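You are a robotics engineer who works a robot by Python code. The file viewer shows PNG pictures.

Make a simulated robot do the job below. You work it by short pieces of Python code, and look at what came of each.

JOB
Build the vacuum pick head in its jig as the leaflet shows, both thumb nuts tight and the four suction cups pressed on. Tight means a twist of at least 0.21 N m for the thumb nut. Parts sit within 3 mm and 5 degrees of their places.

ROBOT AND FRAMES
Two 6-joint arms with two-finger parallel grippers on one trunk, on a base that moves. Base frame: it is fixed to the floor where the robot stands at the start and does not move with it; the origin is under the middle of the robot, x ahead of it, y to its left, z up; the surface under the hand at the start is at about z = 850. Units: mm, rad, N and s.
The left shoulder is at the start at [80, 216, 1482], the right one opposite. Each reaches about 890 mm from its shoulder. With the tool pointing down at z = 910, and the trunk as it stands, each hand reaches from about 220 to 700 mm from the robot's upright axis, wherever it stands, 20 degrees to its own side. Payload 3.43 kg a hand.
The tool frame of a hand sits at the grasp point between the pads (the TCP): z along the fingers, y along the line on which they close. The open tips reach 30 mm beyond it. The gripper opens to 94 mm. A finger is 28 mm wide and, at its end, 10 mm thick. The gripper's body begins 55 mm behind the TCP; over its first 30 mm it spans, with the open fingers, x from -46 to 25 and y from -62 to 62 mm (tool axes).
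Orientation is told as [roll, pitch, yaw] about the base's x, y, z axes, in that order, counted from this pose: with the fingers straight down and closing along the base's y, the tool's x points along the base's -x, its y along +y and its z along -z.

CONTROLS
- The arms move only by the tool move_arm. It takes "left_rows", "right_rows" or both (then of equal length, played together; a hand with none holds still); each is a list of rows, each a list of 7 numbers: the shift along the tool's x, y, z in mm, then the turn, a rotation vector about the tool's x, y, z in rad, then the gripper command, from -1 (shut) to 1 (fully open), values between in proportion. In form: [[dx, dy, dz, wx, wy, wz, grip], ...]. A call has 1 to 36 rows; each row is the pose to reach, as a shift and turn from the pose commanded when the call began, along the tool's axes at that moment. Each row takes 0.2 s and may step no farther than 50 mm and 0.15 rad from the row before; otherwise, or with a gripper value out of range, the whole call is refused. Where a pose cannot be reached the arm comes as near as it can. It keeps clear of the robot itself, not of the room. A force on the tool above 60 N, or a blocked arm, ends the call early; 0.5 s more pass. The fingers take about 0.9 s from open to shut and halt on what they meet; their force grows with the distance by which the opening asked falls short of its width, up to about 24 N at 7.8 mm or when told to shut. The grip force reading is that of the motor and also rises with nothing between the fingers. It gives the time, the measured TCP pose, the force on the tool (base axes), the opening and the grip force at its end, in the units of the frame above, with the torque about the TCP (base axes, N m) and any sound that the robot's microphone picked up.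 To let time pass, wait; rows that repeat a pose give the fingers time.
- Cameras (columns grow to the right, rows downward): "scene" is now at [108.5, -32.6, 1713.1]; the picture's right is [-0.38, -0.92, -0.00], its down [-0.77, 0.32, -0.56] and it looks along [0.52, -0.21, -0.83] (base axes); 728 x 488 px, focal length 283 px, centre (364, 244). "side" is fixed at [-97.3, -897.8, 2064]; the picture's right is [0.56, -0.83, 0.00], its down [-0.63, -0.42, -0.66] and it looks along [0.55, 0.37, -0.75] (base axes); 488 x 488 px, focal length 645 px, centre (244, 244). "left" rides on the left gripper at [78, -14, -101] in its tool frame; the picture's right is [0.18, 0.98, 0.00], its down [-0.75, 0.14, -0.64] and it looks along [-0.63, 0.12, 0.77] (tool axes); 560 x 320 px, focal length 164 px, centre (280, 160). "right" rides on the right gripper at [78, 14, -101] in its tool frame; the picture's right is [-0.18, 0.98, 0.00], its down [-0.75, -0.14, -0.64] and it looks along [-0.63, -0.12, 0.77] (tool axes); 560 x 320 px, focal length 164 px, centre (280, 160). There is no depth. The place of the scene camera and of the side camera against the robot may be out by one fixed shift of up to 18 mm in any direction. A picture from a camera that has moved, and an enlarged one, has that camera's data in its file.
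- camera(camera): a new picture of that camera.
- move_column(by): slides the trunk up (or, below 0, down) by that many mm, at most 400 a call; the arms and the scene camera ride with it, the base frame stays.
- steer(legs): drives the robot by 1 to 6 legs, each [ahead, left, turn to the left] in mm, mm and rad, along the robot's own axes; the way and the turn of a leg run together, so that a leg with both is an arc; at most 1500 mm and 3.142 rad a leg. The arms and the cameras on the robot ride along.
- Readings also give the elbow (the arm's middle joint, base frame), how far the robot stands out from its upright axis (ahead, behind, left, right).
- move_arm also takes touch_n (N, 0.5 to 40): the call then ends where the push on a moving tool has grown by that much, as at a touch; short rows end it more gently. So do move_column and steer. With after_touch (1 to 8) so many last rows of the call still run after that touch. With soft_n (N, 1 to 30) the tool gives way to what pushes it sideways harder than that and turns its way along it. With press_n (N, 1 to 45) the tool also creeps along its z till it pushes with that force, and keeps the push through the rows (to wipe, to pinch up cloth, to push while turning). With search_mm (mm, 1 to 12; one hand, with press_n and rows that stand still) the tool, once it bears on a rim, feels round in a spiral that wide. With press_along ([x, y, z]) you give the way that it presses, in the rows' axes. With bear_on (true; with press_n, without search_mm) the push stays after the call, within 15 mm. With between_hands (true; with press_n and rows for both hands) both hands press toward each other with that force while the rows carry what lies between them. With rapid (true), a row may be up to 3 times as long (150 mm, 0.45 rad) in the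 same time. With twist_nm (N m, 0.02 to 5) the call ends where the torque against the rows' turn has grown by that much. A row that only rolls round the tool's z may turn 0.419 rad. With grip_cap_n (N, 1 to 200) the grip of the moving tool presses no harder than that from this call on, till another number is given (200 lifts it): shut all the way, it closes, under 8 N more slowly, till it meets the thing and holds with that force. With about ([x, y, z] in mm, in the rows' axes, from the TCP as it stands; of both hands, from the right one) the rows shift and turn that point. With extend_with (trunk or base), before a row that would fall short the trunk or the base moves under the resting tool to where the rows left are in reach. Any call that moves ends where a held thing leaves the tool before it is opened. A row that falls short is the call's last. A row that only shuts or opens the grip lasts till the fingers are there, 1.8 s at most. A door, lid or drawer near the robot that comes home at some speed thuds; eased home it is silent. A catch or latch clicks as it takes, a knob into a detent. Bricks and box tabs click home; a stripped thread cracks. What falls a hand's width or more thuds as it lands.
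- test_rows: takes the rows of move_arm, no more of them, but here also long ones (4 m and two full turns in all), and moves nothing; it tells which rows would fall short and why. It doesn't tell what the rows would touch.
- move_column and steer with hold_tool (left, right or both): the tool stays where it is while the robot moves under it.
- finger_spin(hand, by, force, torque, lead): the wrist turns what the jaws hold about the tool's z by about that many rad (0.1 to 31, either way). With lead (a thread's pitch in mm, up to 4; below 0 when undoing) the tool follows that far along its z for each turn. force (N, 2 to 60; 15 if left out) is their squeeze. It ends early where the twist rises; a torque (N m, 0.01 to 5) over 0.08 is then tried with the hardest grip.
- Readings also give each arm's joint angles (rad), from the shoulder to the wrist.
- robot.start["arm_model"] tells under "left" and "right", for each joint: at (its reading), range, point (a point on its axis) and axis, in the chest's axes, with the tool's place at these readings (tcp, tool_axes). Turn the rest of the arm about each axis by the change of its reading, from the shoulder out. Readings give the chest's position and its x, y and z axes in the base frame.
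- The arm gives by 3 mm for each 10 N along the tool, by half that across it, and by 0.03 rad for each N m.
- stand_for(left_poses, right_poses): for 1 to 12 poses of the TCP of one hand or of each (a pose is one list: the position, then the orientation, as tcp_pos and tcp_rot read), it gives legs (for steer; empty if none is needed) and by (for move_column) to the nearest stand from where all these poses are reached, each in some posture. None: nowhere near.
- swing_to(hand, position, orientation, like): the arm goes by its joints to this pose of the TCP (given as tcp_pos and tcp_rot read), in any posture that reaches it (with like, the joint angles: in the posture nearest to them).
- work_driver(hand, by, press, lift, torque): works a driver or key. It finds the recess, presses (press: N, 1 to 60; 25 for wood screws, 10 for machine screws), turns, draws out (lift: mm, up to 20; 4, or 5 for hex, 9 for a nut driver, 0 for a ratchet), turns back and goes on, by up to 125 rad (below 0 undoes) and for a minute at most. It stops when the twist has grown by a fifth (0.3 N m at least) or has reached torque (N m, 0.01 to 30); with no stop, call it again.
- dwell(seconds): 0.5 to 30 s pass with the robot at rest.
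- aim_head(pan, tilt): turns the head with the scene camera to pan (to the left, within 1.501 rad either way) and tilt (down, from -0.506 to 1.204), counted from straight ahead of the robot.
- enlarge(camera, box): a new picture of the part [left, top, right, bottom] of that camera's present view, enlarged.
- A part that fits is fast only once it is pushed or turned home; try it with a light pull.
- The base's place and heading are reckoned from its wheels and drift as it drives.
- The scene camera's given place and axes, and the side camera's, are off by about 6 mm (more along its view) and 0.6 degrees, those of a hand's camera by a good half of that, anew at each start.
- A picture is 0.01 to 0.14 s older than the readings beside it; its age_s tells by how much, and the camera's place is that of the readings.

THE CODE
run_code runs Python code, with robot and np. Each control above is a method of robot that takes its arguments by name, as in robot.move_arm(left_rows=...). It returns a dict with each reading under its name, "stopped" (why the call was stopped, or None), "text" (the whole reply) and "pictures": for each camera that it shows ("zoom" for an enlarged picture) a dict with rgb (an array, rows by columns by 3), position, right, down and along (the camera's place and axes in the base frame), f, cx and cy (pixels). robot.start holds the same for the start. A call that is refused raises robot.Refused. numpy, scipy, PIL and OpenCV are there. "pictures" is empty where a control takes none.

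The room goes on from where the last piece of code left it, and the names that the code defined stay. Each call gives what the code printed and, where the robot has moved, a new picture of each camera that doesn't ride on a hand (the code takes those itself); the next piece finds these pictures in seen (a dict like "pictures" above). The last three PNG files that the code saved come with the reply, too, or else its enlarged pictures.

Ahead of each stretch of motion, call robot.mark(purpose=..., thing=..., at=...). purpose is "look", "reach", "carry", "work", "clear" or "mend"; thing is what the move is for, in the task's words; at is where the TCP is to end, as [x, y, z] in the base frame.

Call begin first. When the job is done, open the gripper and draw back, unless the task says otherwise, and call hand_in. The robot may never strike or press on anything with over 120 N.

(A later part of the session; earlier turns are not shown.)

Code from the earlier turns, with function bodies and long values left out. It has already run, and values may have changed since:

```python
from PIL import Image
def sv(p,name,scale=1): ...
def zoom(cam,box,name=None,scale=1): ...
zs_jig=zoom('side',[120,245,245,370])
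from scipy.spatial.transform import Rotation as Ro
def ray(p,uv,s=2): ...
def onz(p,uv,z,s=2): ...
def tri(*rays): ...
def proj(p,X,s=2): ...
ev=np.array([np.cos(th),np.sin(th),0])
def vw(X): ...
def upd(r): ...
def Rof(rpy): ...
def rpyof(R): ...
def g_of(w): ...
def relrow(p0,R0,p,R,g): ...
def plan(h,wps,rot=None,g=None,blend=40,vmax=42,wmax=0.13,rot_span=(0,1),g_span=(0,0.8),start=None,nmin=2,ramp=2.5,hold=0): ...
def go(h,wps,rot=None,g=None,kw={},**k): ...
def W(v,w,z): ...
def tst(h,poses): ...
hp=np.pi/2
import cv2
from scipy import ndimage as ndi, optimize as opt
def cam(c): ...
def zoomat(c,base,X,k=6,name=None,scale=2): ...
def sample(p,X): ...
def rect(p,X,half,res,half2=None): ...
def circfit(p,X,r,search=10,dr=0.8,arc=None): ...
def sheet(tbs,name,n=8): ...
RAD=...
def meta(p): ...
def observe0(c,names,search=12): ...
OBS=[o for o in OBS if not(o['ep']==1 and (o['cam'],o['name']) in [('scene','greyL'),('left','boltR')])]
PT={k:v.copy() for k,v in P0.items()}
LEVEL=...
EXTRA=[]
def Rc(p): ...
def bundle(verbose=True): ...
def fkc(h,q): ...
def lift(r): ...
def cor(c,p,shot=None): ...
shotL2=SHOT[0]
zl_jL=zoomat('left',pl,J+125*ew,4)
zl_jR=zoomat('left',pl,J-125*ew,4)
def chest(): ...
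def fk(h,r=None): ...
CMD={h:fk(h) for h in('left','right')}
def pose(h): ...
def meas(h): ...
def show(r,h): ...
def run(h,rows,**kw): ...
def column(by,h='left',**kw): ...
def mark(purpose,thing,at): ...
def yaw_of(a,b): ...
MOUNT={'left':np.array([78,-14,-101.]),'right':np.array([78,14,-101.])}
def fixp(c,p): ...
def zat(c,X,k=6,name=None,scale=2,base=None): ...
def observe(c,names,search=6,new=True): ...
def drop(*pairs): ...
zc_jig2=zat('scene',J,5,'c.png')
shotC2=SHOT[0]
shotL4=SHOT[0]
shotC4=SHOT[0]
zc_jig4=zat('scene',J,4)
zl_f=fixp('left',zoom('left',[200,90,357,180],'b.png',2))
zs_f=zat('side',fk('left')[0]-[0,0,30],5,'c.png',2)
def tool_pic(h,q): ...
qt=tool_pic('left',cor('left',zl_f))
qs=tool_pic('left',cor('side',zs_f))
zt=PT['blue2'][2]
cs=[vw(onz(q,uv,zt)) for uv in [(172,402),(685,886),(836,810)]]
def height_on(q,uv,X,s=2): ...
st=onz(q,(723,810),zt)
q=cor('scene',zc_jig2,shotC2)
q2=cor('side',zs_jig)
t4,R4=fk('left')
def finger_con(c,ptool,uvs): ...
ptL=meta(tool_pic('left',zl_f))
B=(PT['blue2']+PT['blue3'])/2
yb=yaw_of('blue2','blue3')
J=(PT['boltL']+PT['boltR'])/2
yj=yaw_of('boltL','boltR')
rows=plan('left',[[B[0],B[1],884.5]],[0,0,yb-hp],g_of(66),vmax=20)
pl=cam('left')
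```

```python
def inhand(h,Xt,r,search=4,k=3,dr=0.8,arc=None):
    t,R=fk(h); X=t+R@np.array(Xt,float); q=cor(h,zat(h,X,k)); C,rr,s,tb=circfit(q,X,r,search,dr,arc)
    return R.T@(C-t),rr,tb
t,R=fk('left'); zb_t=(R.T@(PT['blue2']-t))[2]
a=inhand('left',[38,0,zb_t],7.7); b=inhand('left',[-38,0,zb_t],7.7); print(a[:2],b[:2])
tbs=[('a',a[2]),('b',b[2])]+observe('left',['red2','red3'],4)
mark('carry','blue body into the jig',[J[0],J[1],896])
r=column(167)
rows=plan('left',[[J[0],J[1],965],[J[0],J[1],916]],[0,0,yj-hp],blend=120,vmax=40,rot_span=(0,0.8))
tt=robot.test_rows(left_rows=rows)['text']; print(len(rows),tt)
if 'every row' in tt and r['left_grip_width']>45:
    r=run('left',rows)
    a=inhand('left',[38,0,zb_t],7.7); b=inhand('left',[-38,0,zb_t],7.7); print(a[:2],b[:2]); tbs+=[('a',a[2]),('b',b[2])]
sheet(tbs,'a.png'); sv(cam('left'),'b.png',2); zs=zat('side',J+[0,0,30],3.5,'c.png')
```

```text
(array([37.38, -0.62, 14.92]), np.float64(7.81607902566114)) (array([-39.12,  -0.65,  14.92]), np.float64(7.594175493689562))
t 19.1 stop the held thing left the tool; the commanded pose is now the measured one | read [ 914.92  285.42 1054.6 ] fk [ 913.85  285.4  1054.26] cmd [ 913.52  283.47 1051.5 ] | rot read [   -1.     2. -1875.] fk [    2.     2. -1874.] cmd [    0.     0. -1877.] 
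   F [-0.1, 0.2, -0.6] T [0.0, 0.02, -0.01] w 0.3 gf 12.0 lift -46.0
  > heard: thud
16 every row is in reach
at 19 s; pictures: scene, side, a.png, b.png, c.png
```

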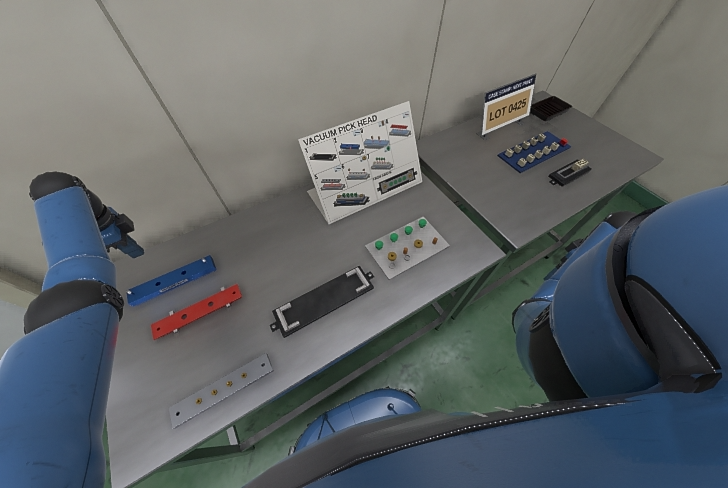

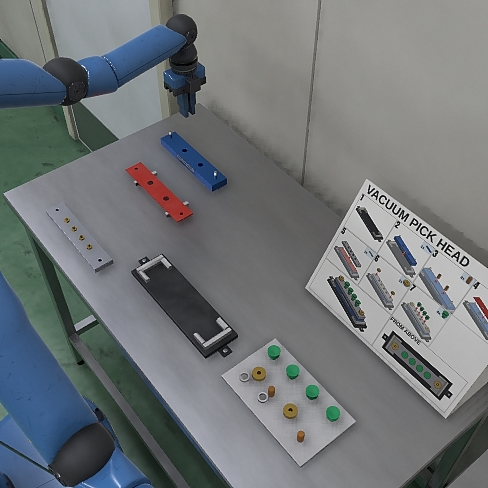

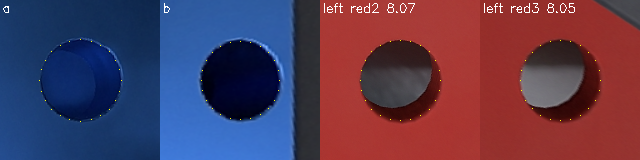

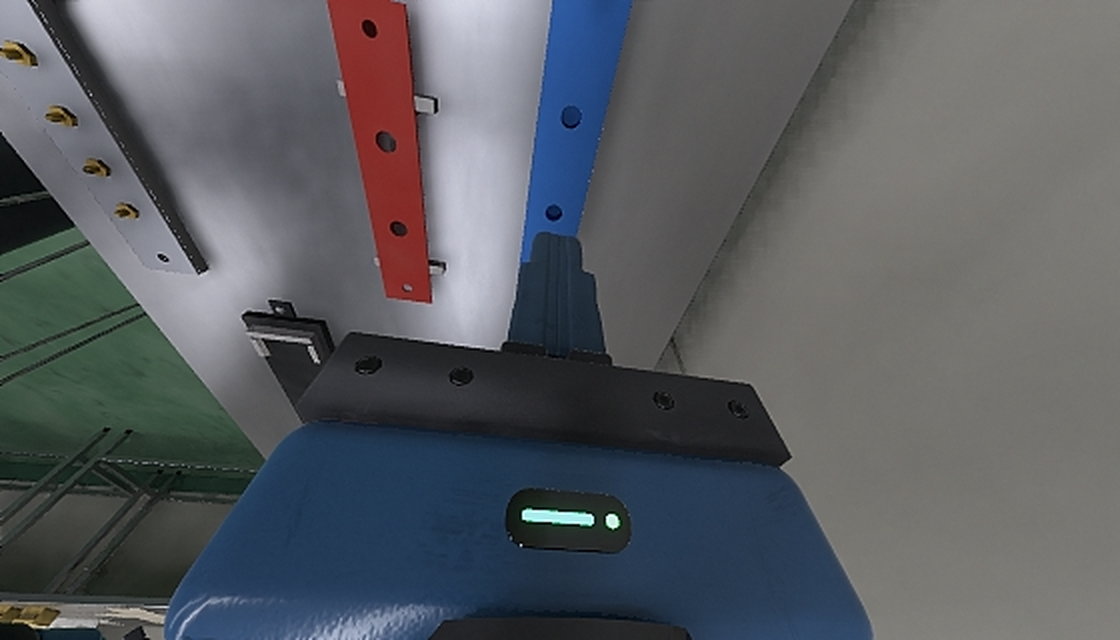

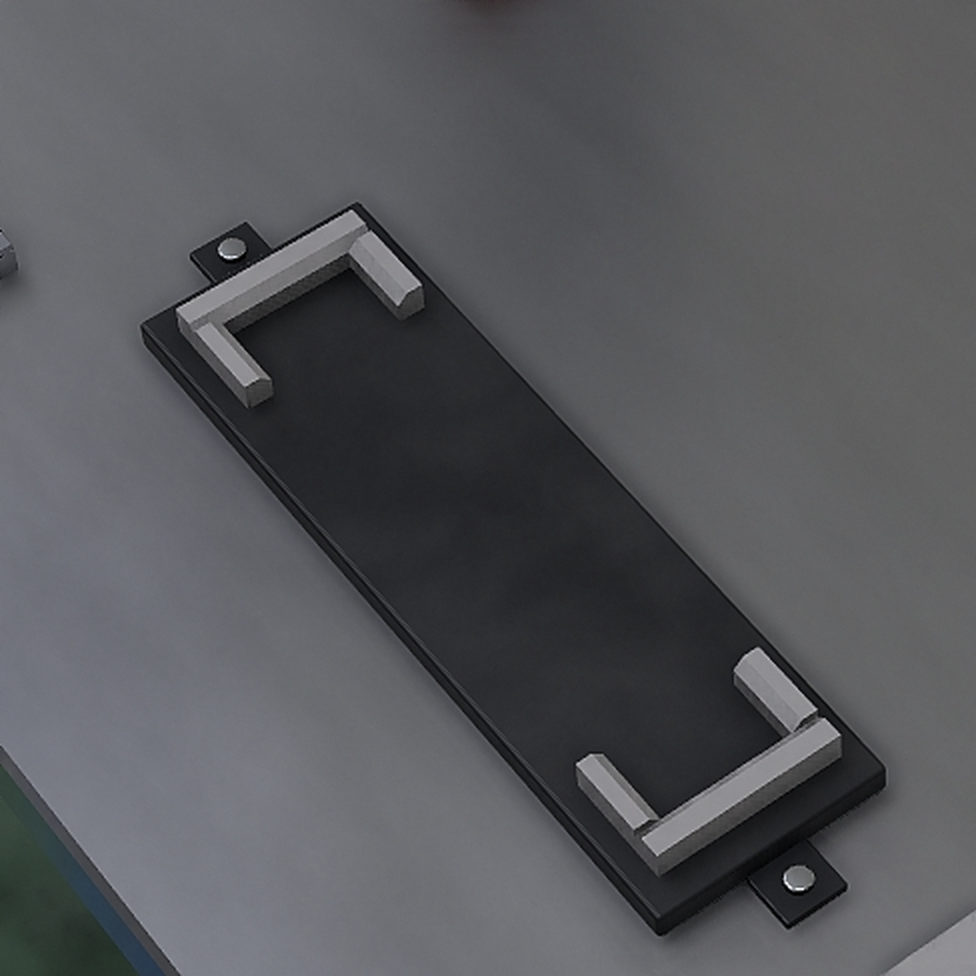

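```python
CMD['left']=fk('left'); CMD['right']=fk('right')
for n in('blue2','blue3'): PT[n+'b']=PT[n].copy(); RAD[n+'b']=7.6
LEVEL.append(['blue2','blue2b','blue3b'])
tbs=observe('left',['blue2b','blue3b'],14)+observe('left',['red2','red3','redL','redR','greyR'],4,new=False)
tbs+=observe('scene',['blue2b','blue3b'],14)+observe('scene',['redL','redR','greyL','cup1','cup4'],4,new=False)
sheet(tbs,'a.png'); bundle(('blue',))
zs=zat('side',B,4.5,'b.png')
zs=zat('side',fk('left')[0],6,'c.png')
print(r['text'])
```

```text
cost 39.6 rms 0.05 worst [('left', 'redR', 14, 0.33), ('side', 'tipB', 1, 0.3), ('side', 'tipA', 1, 0.23), ('left', 'boltR', 3, 0.21)]
scene [-8.4   0.1   7.3  -8.59 -0.52 -1.43] +- [1.08 1.03 1.7  1.03 1.05 1.18]
side [ 0.87 -7.09 18.77  1.62 -1.92 -6.32] +- [2.18 1.5  2.73 0.87 1.29 1.3 ]
left [ 1.84  3.84 -3.91 -5.18  3.4  -4.7 ] +- [0.32 0.3  0.92 0.94 1.   1.17]
right [-0.  0.  0.  0. -0. -0.] +- [2. 2. 3. 5. 5. 5.]
ep {0: array([-0.89, -5.8 , 12.31]), 1: array([-0.58, -2.66,  4.45])}
blue2 [913.46 321.2  870.5 ] +- [0.42 0.55 0.55]
blue2b [918.82 321.73 870.49] +- [0.44 0.56 0.55]
blue3 [913.39 245.31 870.51] +- [0.36 0.48 0.54]
blue3b [919.27 245.8  870.51] +- [0.38 0.49 0.55]
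time: 19.1
left_tcp_pos: [958.4, -2.5, 1054.6]
left_tcp_rot: [-0.001, 0.002, -1.875]
left_wrist_force: [-0.1, 0.2, -0.6]
left_torque: [0.0, 0.02, -0.01]
left_grip_width: 0.3
left_gripper_force: 12.0
left_joint angles: [0.255, 1.011, 0.0, 0.625, -0.002, -1.634, -1.691]
left_elbow: [642.9, 55.4, 1275.2]
right_tcp_pos: [79.2, -784.6, 954.2]
right_tcp_rot: [-0.001, 0.0, -0.438]
right_wrist_force: [-0.1, 0.0, 0.1]
right_torque: [-0.02, 0.02, 0.02]
right_grip_width: 94.0
right_gripper_force: 0.1
right_joint angles: [1.25, 0.463, 0.0, 1.316, 0.0, -1.778, -1.25]
right_elbow: [116.0, -467.0, 1129.3]
trunk travel left (down, up): [-768.0, 72.0]
robot x, y, heading: [157.1, -44.6, -0.436]
stands out: [757.0, 384.0, 480.0, 765.0]
chest position: [158.2, -46.5, 1437.3]
chest axes: [[0.9054, -0.4246, -0.0006], [0.4246, 0.9054, 0.0], [0.0006, -0.0003, 1.0]]
head pan, tilt: [-0.391, 0.976]
heard: thud
stops so far: 1
stopped: the held thing left the tool; the commanded pose is now the measured one
at 19 s; pictures: a.png, b.png, c.png
```

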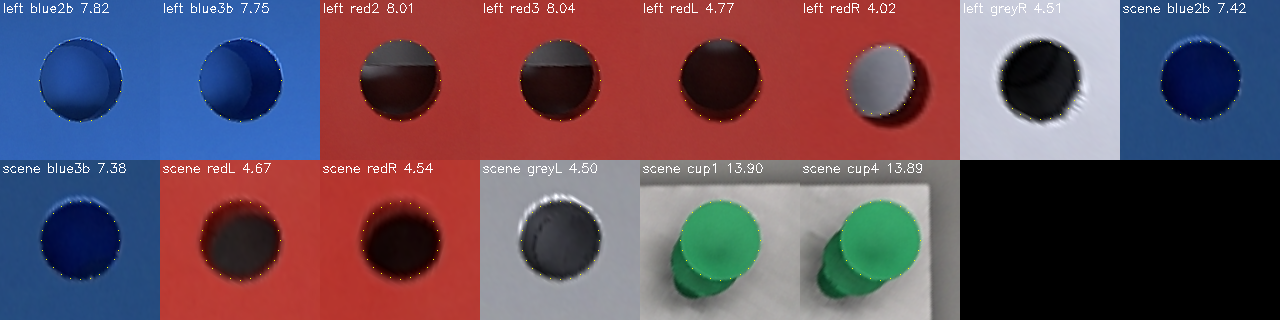

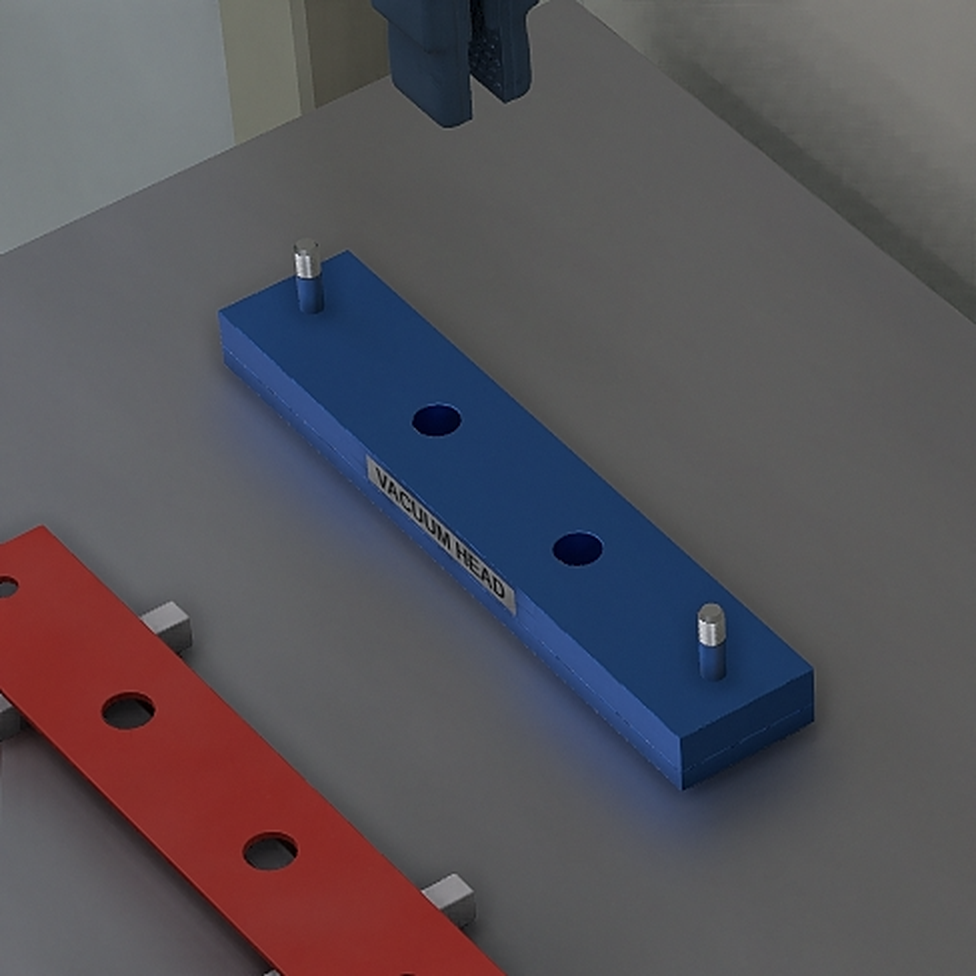

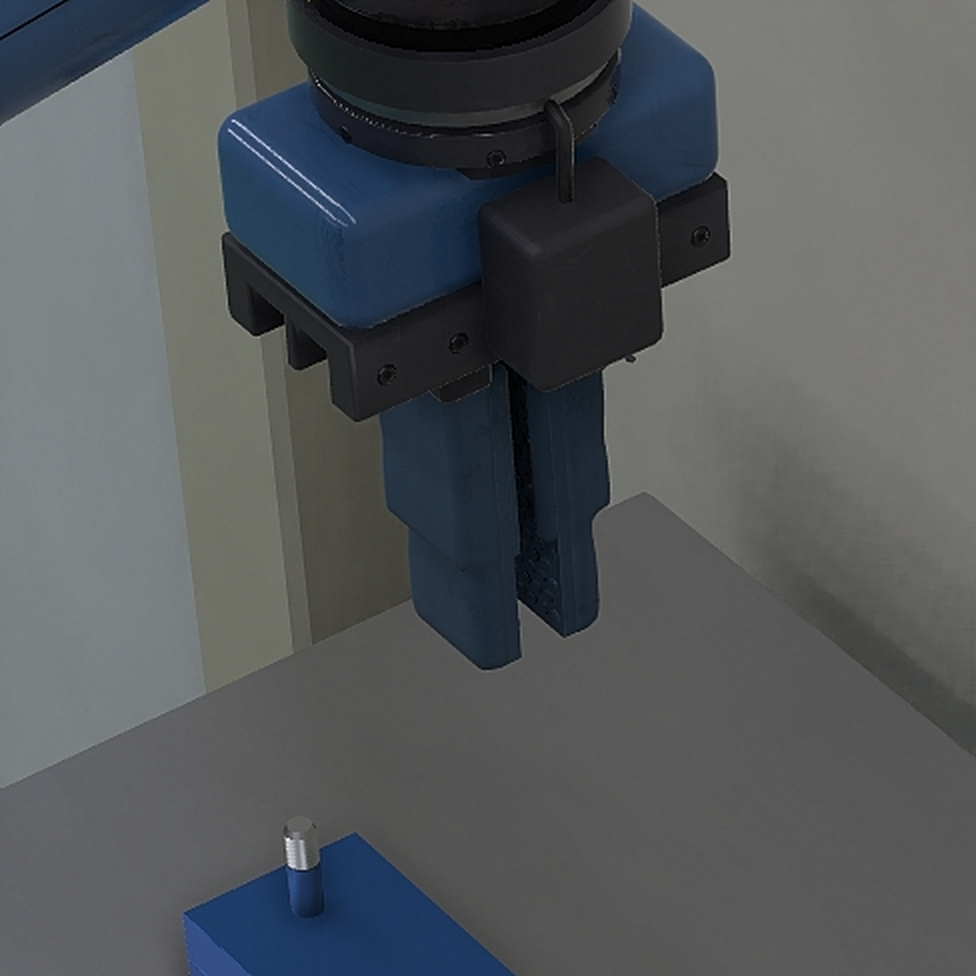

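```python
drop((14,'redR'))
B=(PT['blue2b']+PT['blue3b'])/2; yb=yaw_of('blue2b','blue3b')
mark('mend','blue body that slipped out',[B[0],B[1],881.5])
r=go('left',[[B[0],B[1],1054]],[0,0,yb-hp],g_of(68),nmin=3,g_span=(0,0.2))
r=column(-166)
rows=plan('left',[[B[0],B[1],881.2]],vmax=4)
r=run('left',rows+[rows[-1][:6]+[-1]])
t,R=fk('left'); zb_t=(R.T@(PT['blue2b']-t))[2]
def blue_inhand():
    a=inhand('left',[38,0,zb_t],7.7,search=6); b=inhand('left',[-38,0,zb_t],7.7,search=6); print('in hand',a[0],round(a[1],2),b[0],round(b[1],2)); return [('a',a[2]),('b',b[2])]
tbs=blue_inhand()
r=go('left',[[B[0],B[1],891]],vmax=4,hold=3)
tbs+=blue_inhand()
sheet(tbs,'a.png'); zs=zat('side',B,4.5,'b.png')
```

```text
t 20.0 stop None | read [ 918.75  282.22 1052.8 ] fk [ 918.78  283.44 1052.62] cmd [ 919.04  283.76 1054.  ] | rot read [   -1.     2. -1875.] fk [   -0.     2. -1876.] cmd [    0.     0. -1870.] 
   F [0.2, -0.2, 0.5] T [-0.02, 0.04, -0.01] w 67.8 gf 0.1 lift -46.0
  > left joints allow a turn about the tool's z of: [1.222, -4.538]
t 22.7 stop None | read [918.64 284.6  887.9 ] fk [919.07 283.55 888.88] cmd [919.04 283.76 888.  ] | rot read [   -1.     2. -1875.] fk [    1.     2. -1875.] cmd [    0.     0. -1870.] 
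   F [0.2, -0.2, -0.2] T [0.0, 0.01, 0.01] w 67.8 gf 0.0 lift -212.0
t 24.6 stop None | read [918.55 283.52 880.3 ] fk [919.32 283.63 881.15] cmd [919.04 283.76 881.2 ] | rot read [   -1.     2. -1875.] fk [   -0.     2. -1874.] cmd [    0.     0. -1870.] 
   F [-1.1, 0.9, 1.1] T [0.02, 0.08, 0.01] w 49.8 gf 23.9 lift -212.0
  > left joints allow a turn about the tool's z of: [1.222, -4.538]
in hand [38.69 -0.54 10.74] 7.74 [-37.79  -0.24  10.74] 7.59
t 26.7 stop None | read [918.68 283.46 891.3 ] fk [917.84 282.93 892.51] cmd [919.04 283.76 891.  ] | rot read [   -3.     2. -1875.] fk [    1.     2. -1874.] cmd [    0.     0. -1870.] 
   F [0.2, -0.9, -7.0] T [0.01, 0.0, -0.01] w 49.8 gf 23.8 lift -212.0
  > left_mean force: [-0.09, 0.02, -7.08]
  > right_mean force: [-0.05, -0.25, 0.14]
  > left joints allow a turn about the tool's z of: [1.222, -4.538]
in hand [38.72 -0.41 10.74] 7.76 [-37.66   0.09  10.74] 7.57
at 27 s; pictures: scene, side, a.png, b.png
```

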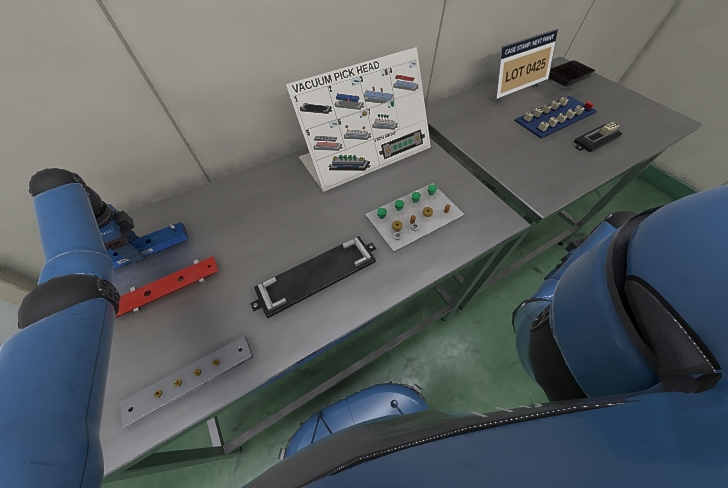

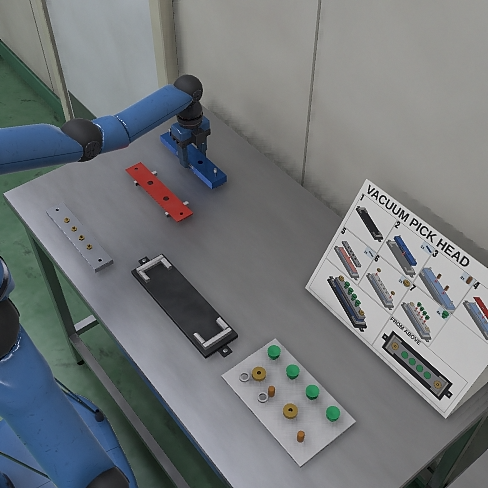

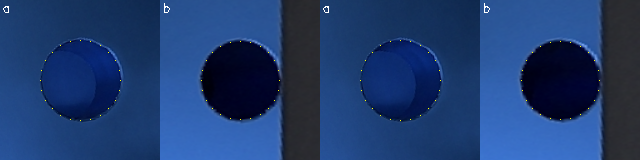

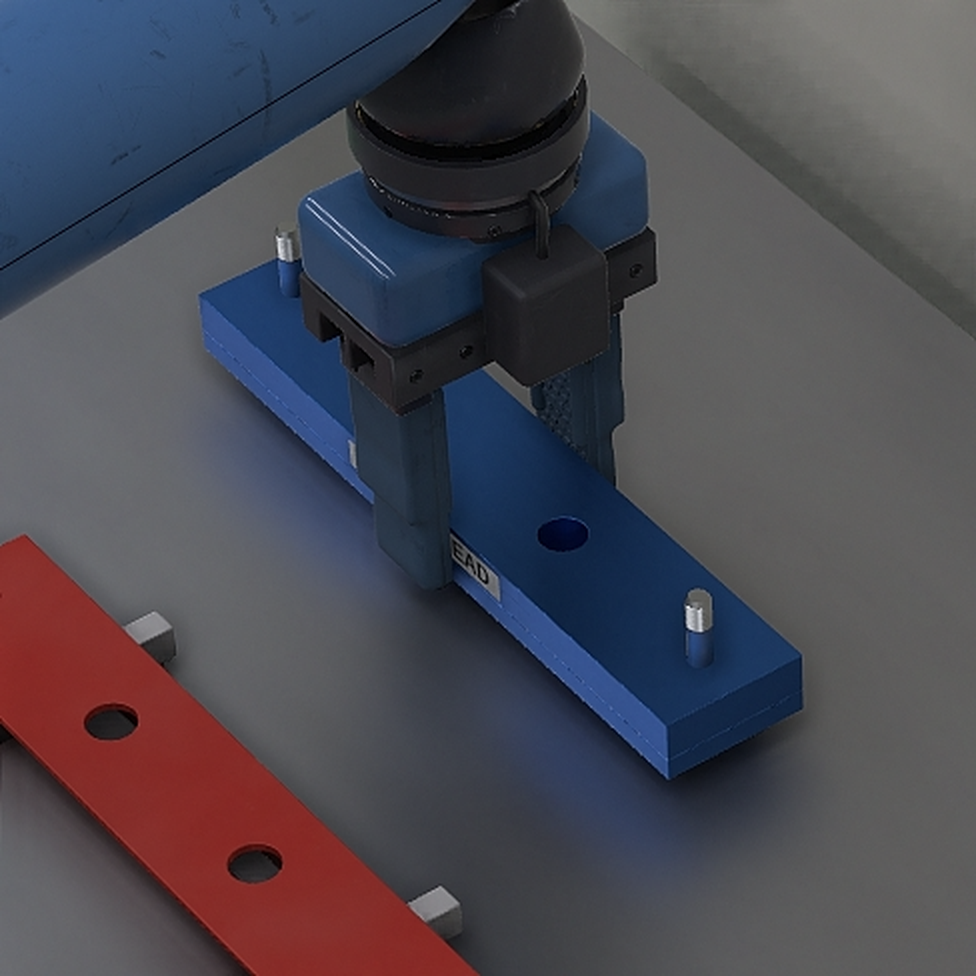

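```python
mark('carry','blue body into the jig',[J[0],J[1],892.5])
rows=plan('left',[W(915,255,906),W(860,40,906),W(768,-95,906)],[0,0,yj-hp],blend=[20,120],vmax=24,ramp=4)
tt=robot.test_rows(left_rows=rows)['text']; print(len(rows),tt)
if 'every row' in tt:
    r=run('left',rows); tbs=blue_inhand()
sv(cam('left'),'b.png',2)
```

```text
22 every row is in reach
t 31.5 stop None | read [765.77 -95.34 906.7 ] fk [765.71 -95.52 908.51] cmd [768. -95. 906.] | rot read [   -4.     4. -1865.] fk [    1.     2. -1866.] cmd [    0.     0. -1862.] 
   F [-0.1, -0.6, -6.6] T [-0.02, -0.01, 0.01] w 49.8 gf 24.3 lift -212.0
  > left joints allow a turn about the tool's z of: [1.92, -4.014]
in hand [39.1  -0.49 10.74] 7.68 [-36.88  -0.02  10.74] 7.53
at 32 s; pictures: scene, side, b.png
```

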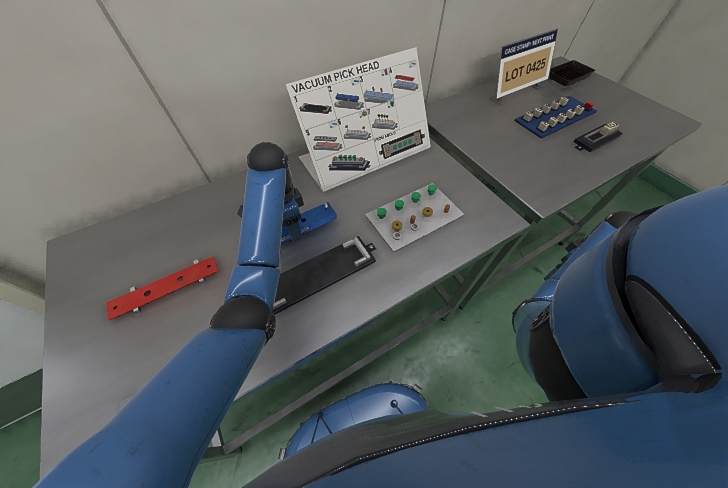

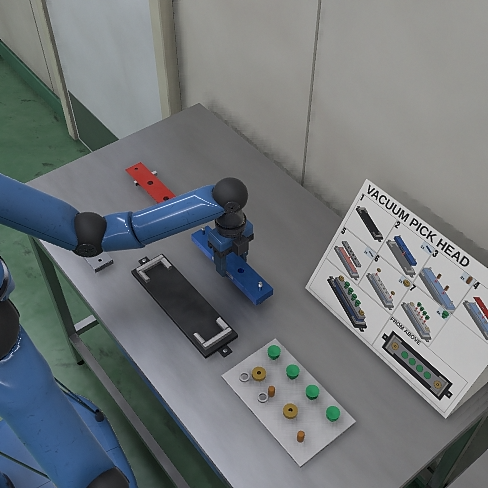

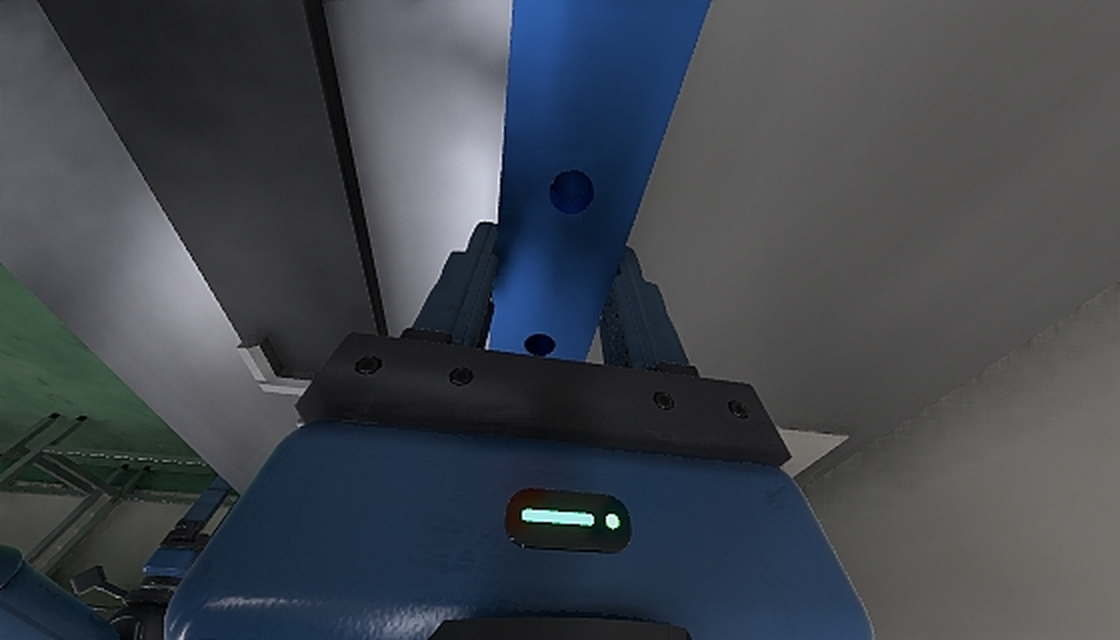

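```python
try:
    r=column(92,hold_tool='left',touch_n=35)
except robot.Refused as e:
    print('refused',e)
tbs=blue_inhand()
```

```text
t 38.0 stop None | read [766.25 -95.19 906.5 ] fk [765.91 -95.47 908.95] cmd [768. -95. 906.] | rot read [   -4.     4. -1865.] fk [   -0.     2. -1866.] cmd [    0.     0. -1862.] 
   F [-0.3, 1.0, -6.6] T [0.01, 0.02, 0.02] w 49.8 gf 23.8 lift -120.0
in hand [39.08 -0.42 10.74] 7.66 [-36.92   0.13  10.74] 7.54
at 38 s; pictures: scene, side, 268_zoom.png, 270_zoom.png
```

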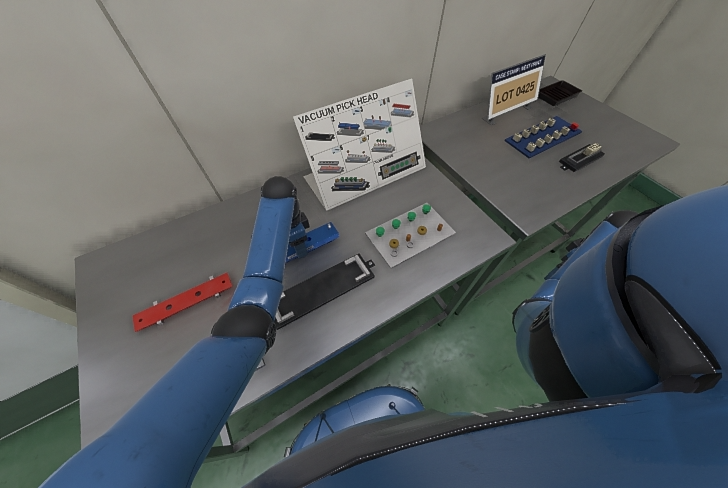

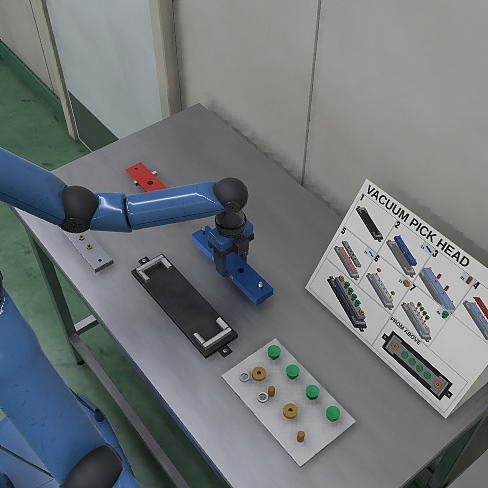

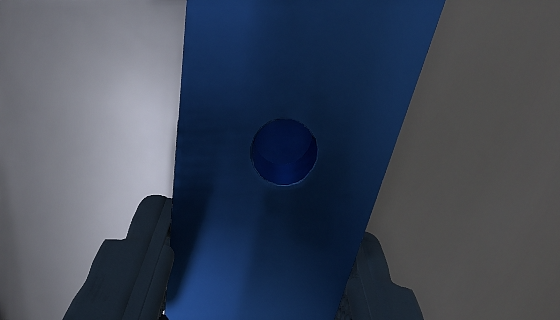

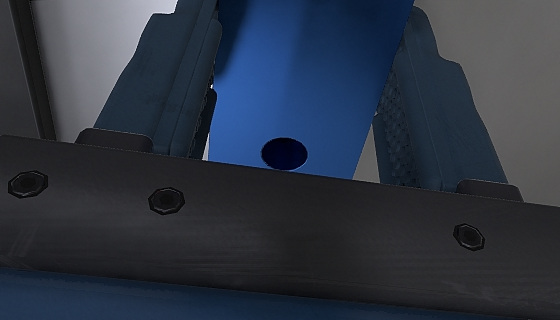

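```python
def seg(a,b,step=4):
    a=np.array(a,float);b=np.array(b,float);n=max(3,int(np.linalg.norm(b-a)/step));t=(np.arange(n)+.5)/n
    return np.c_[a+t[:,None]*(b-a),np.tile((b-a)/np.linalg.norm(b-a),(n,1))]
def circ(c,r,n=24):
    a=np.linspace(0,2*np.pi,n,endpoint=False); z=np.zeros(n)
    return np.c_[np.array(c)+r*np.c_[np.cos(a),np.sin(a),z],-np.sin(a),np.cos(a),z]
def rectm(a,b,z=0): return np.vstack([seg([-a,-b,z],[-a,b,z]),seg([a,-b,z],[a,b,z]),seg([-a,b,z],[a,b,z],1.5),seg([-a,-b,z],[a,-b,z],1.5)])
def place(M,x): R=Ro.from_euler('xyz',x[3:6]).as_matrix(); return M[:,:3]@R.T+x[:3],M[:,3:]@R.T
def edgefit(pics,model,x0,free,prior,ranges=(3,2,1.2,0.7),names=None,thr=0.02):
    """x = position, roll/pitch/yaw (model x = across, y = along), then shape values"""
    x=np.array(x0,float); free=list(free); prior=np.array(prior,float)
    ims=[ndi.gaussian_filter(np.log(p['rgb'].astype(float)+15),(0.8,0.8,0)) for p in pics]
    mod=lambda x,i: model(x[6:],i)
    for rg in ranges:
        mt=[]
        for i,(p,im) in enumerate(zip(pics,ims)):
            X,T=place(mod(x,i),x); u=proj(p,X,1); t=proj(p,X+T*.5,1)-u; t/=np.linalg.norm(t,axis=1)[:,None]; n=np.c_[-t[:,1],t[:,0]]
            mm=((X-p['position'])@p['along'])/p['f']; s=np.linspace(-1,1,41)[None]*np.maximum(rg/np.abs(mm),1.5)[:,None]
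            U=u[:,None]+s[...,None]*n[:,None]-0.5
            f=lambda U:np.stack([ndi.map_coordinates(im[...,c],[U[...,1],U[...,0]],order=1,mode='nearest') for c in range(3)],-1)
            g=np.linalg.norm(sum(f(U+.7*n[:,None]+k*t[:,None])-f(U-.7*n[:,None]+k*t[:,None]) for k in(-1.5,0,1.5)),axis=-1)/3
            j=(g*(1-0.3*np.linspace(-1,1,41)**2)).argmax(1); ar=np.arange(len(j)); H,Wd=im.shape[:2]
            ok=(j>1)&(j<39)&(g[ar,j]>thr)&(u[:,0]>3)&(u[:,1]>3)&(u[:,0]<Wd-3)&(u[:,1]<H-3)&(mm>0)
            mt.append((ok,u+s[ar,j][:,None]*n,n,mm))
        def res(y,pri=True):
            xx=x.copy(); xx[free]=y; out=[]
            for i,(p,(ok,m,n,mm)) in enumerate(zip(pics,mt)):
                out.append((((proj(p,place(mod(xx,i),xx)[0],1)-m)*n).sum(1)*mm)[ok])
            return np.concatenate(out+([(y-np.array(x0)[free])/prior*0.1] if pri else []))
        x[free]=opt.least_squares(res,x[free],loss='cauchy',f_scale=max(rg/5,0.15),x_scale=prior).x
    e=res(x[free],False)
    if names:
        for i,(p,nm) in enumerate(zip(pics,names)):
            if not nm: continue
            im=cv2.resize(p['rgb'],None,fx=2,fy=2,interpolation=cv2.INTER_CUBIC)
            for u in proj(p,place(mod(x,i),x)[0],2):
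                if np.abs(u).max()<5000: cv2.circle(im,(int(u[0]),int(u[1])),1,(255,255,0),-1)
            Image.fromarray(im).save(nm)
    print('fit',vw(x[:3]),'rpy',x[3:6]*1e3,'shape',x[6:],'med',np.median(np.abs(e)).round(2),'n',len(e))
    return x
def m_blue(s,i): return np.vstack([rectm(25,125),circ([0,38,0],7.65),circ([0,-38,0],7.65)])
r=go('left',[W(700,-99,913),[J[0],J[1],912]]+np.array([[0,0,0],1.5*ev]),[0.003,-0.003,yj-hp],blend=50,vmax=20,ramp=3)
tbs=blue_inhand()
t,R=meas('left'); c=t+R@[0,0,11.4]
pics=[cor('side',zat('side',c,4),1),cor('scene',zat('scene',c,4))]
xb=edgefit(pics,m_blue,[*c,0,0,yj],range(6),[3,3,3,.02,.02,.02],names=['a.png','b.png']); print('jig',vw(J),yj)
sv(cam('left'),'c.png',2)
```

```text
t 40.6 stop None | read [625.97 -99.83 915.3 ] fk [ 624.4  -100.7   915.97] cmd [ 626.42 -100.36  912.  ] | rot read [   -3.     1. -1863.] fk [   -3.     3. -1867.] cmd [    3.    -3. -1862.] 
   F [-0.2, 0.5, -7.0] T [0.02, 0.01, 0.0] w 49.8 gf 23.7 lift -120.0
  > left joints allow a turn about the tool's z of: [2.094, -3.84]
in hand [38.55  0.14 10.74] 7.59 [-37.87   0.53  10.73] 7.59
fit [ 627.64 -100.99  904.55] rpy [  -2.99    5.37 -290.14] shape [] med 0.09 n 369
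jig [ 624.92 -100.36  855.13] -0.29105803581406975
at 41 s; pictures: scene, side, a.png, b.png, c.png
```

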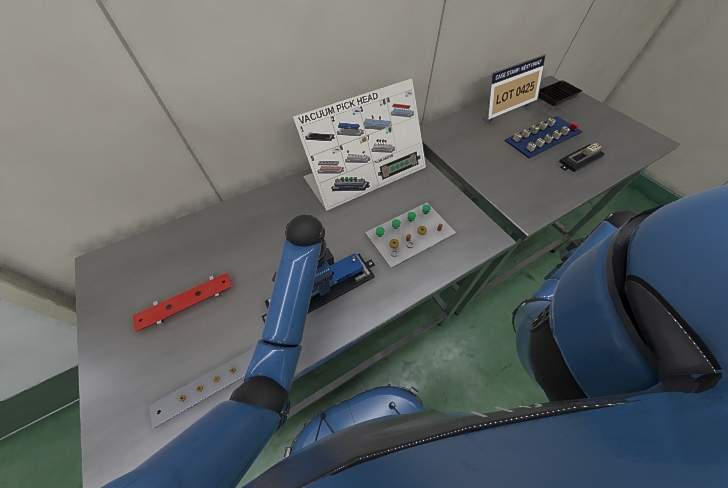

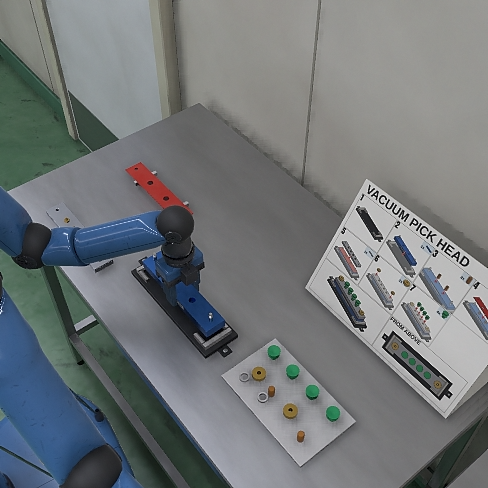

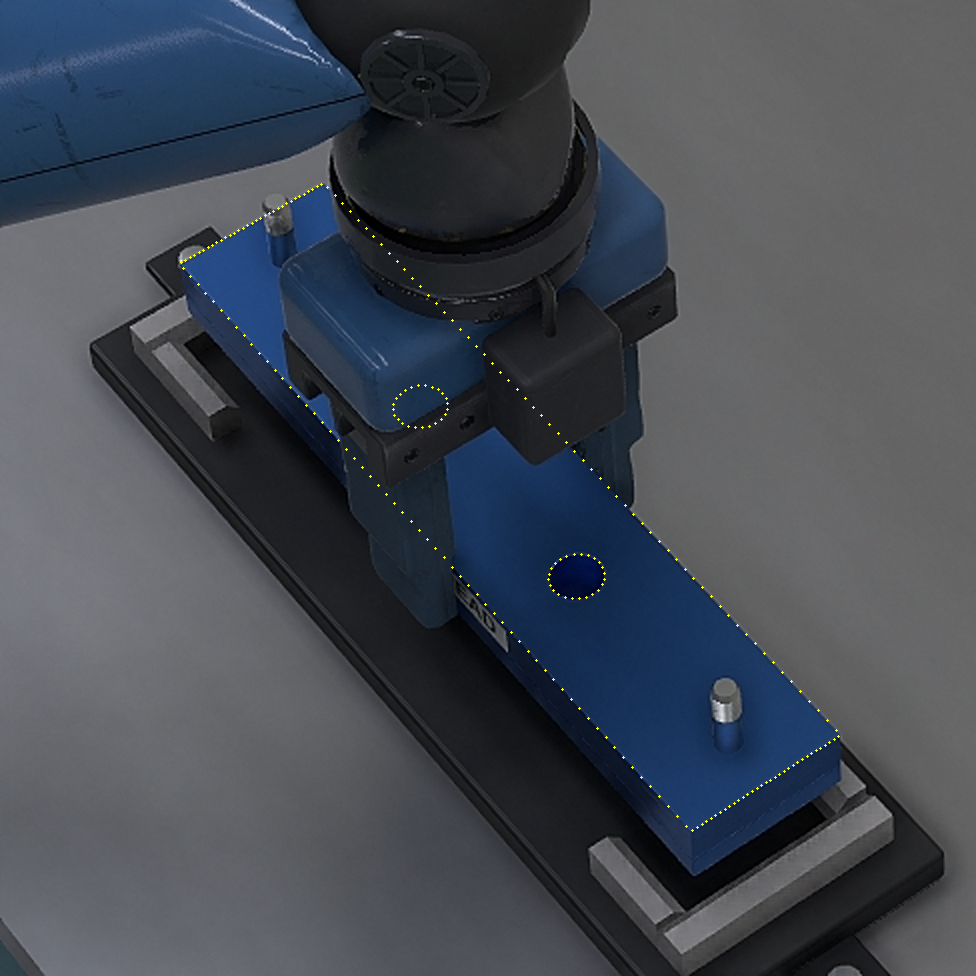

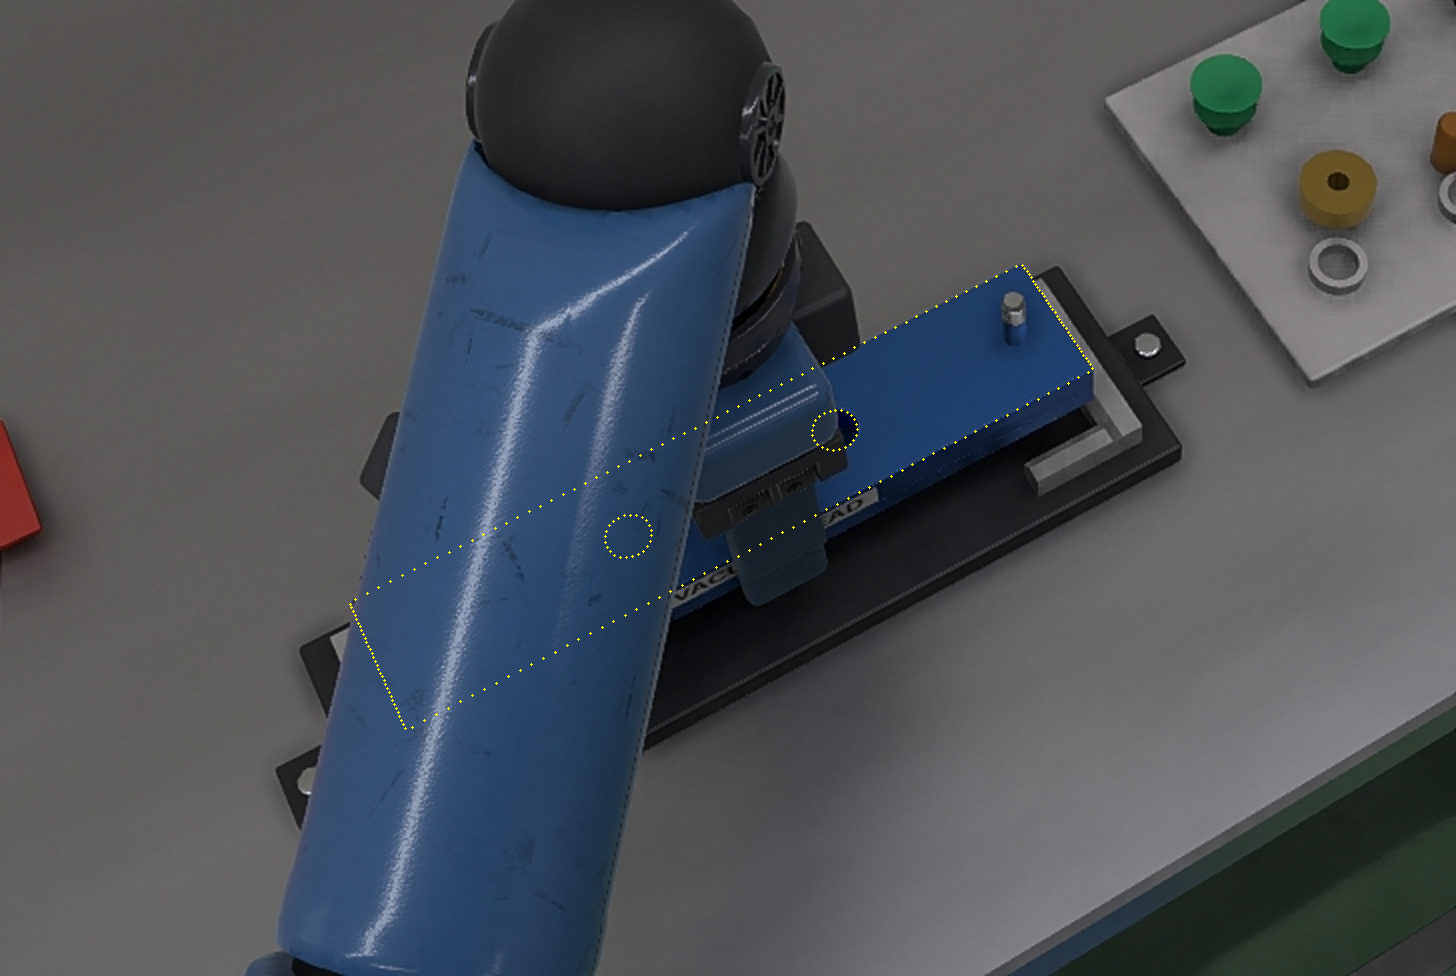

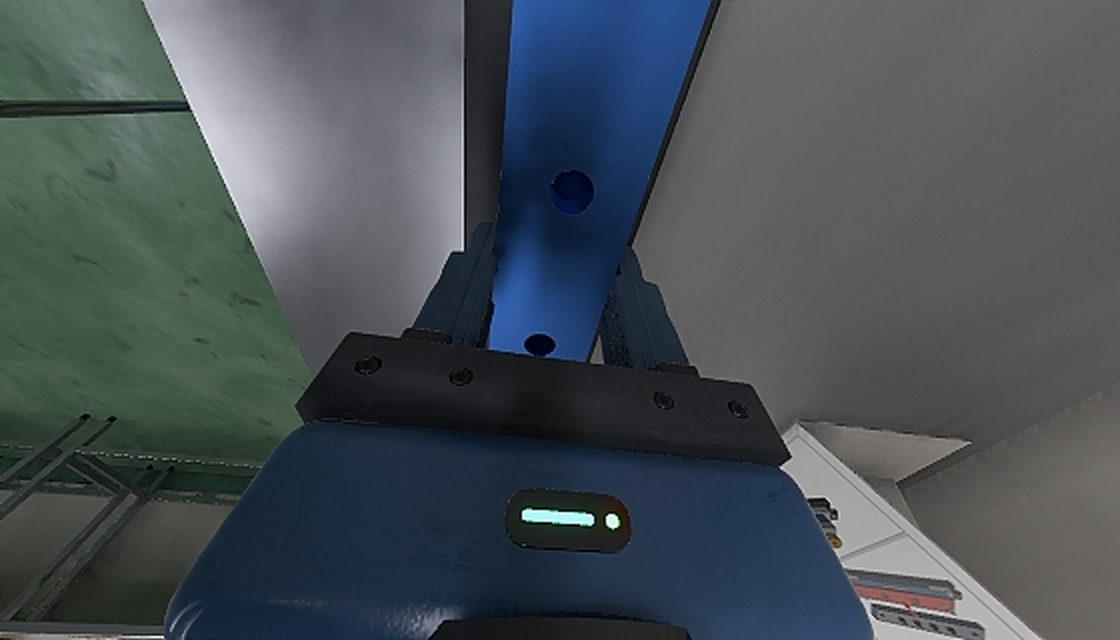

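```python
def mountR(h):
    s=1 if h=='left' else -1
    M=np.array([[s*0.1843,0.9829,0],[-0.7540,s*0.1414,-0.6415],[-0.6305,s*0.1182,0.7671]]).T
    return Ro.from_matrix(M).as_matrix()
def campose(h,p=None):
    p=p or cam(h); R=Ro.from_matrix(Rc(p)@mountR(h).T).as_matrix(); return np.array(p['position'])-R@MOUNT[h],R
t,R=campose('left'); print('by camera',vw(t),rpyof(R)*1e3)
def m_jig(s,i):
    a,b,c,d,hh=s
    return np.vstack([rectm(a,b),seg([-c,d,hh],[c,d,hh],1.5),seg([-c,-d,hh],[c,-d,hh],1.5)]+[seg([sx*c,sy*97,hh],[sx*c,sy*123,hh],1.5) for sx in(1,-1) for sy in(1,-1)])
J=(PT['boltL']+PT['boltR'])/2; yj=yaw_of('boltL','boltR'); print(vw(J),yj)
xj=edgefit([cor('side',zs_jig,1),cor('scene',zc_jig4,shotC4),cor('scene',zc_jig2,shotC2),cor('left',zl_jL,shotL2),cor('left',zl_jR,shotL2)],m_jig,[J[0],J[1],860.7,0,0,yj,44.5,149.5,35.5,137.7,11.5],[0,1,2,3,4,5,6,7,8,9,10],[3,3,3,.01,.01,.02,2,2,2,2,2],names=[None,'a.png',None,'b.png'])
xj2=edgefit(pics,m_jig,xj,[0,1,2,5],[3,3,3,.02],ranges=(1.5,1,.7))
```

```text
by camera [ 625.72 -101.49  914.93] [   -1.64     0.62 -1864.62]
[ 625.11 -100.42  855.07] -0.29075797946663373
fit [ 625.03 -100.34  860.12] rpy [  -1.62    3.11 -291.23] shape [ 44.54 149.45  35.71 137.66  12.61] med 0.07 n 1683
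fit [ 625.15 -100.68  860.56] rpy [  -1.62    3.11 -290.8 ] shape [ 44.54 149.45  35.71 137.66  12.61] med 0.13 n 611
at 41 s; pictures: a.png, b.png
```

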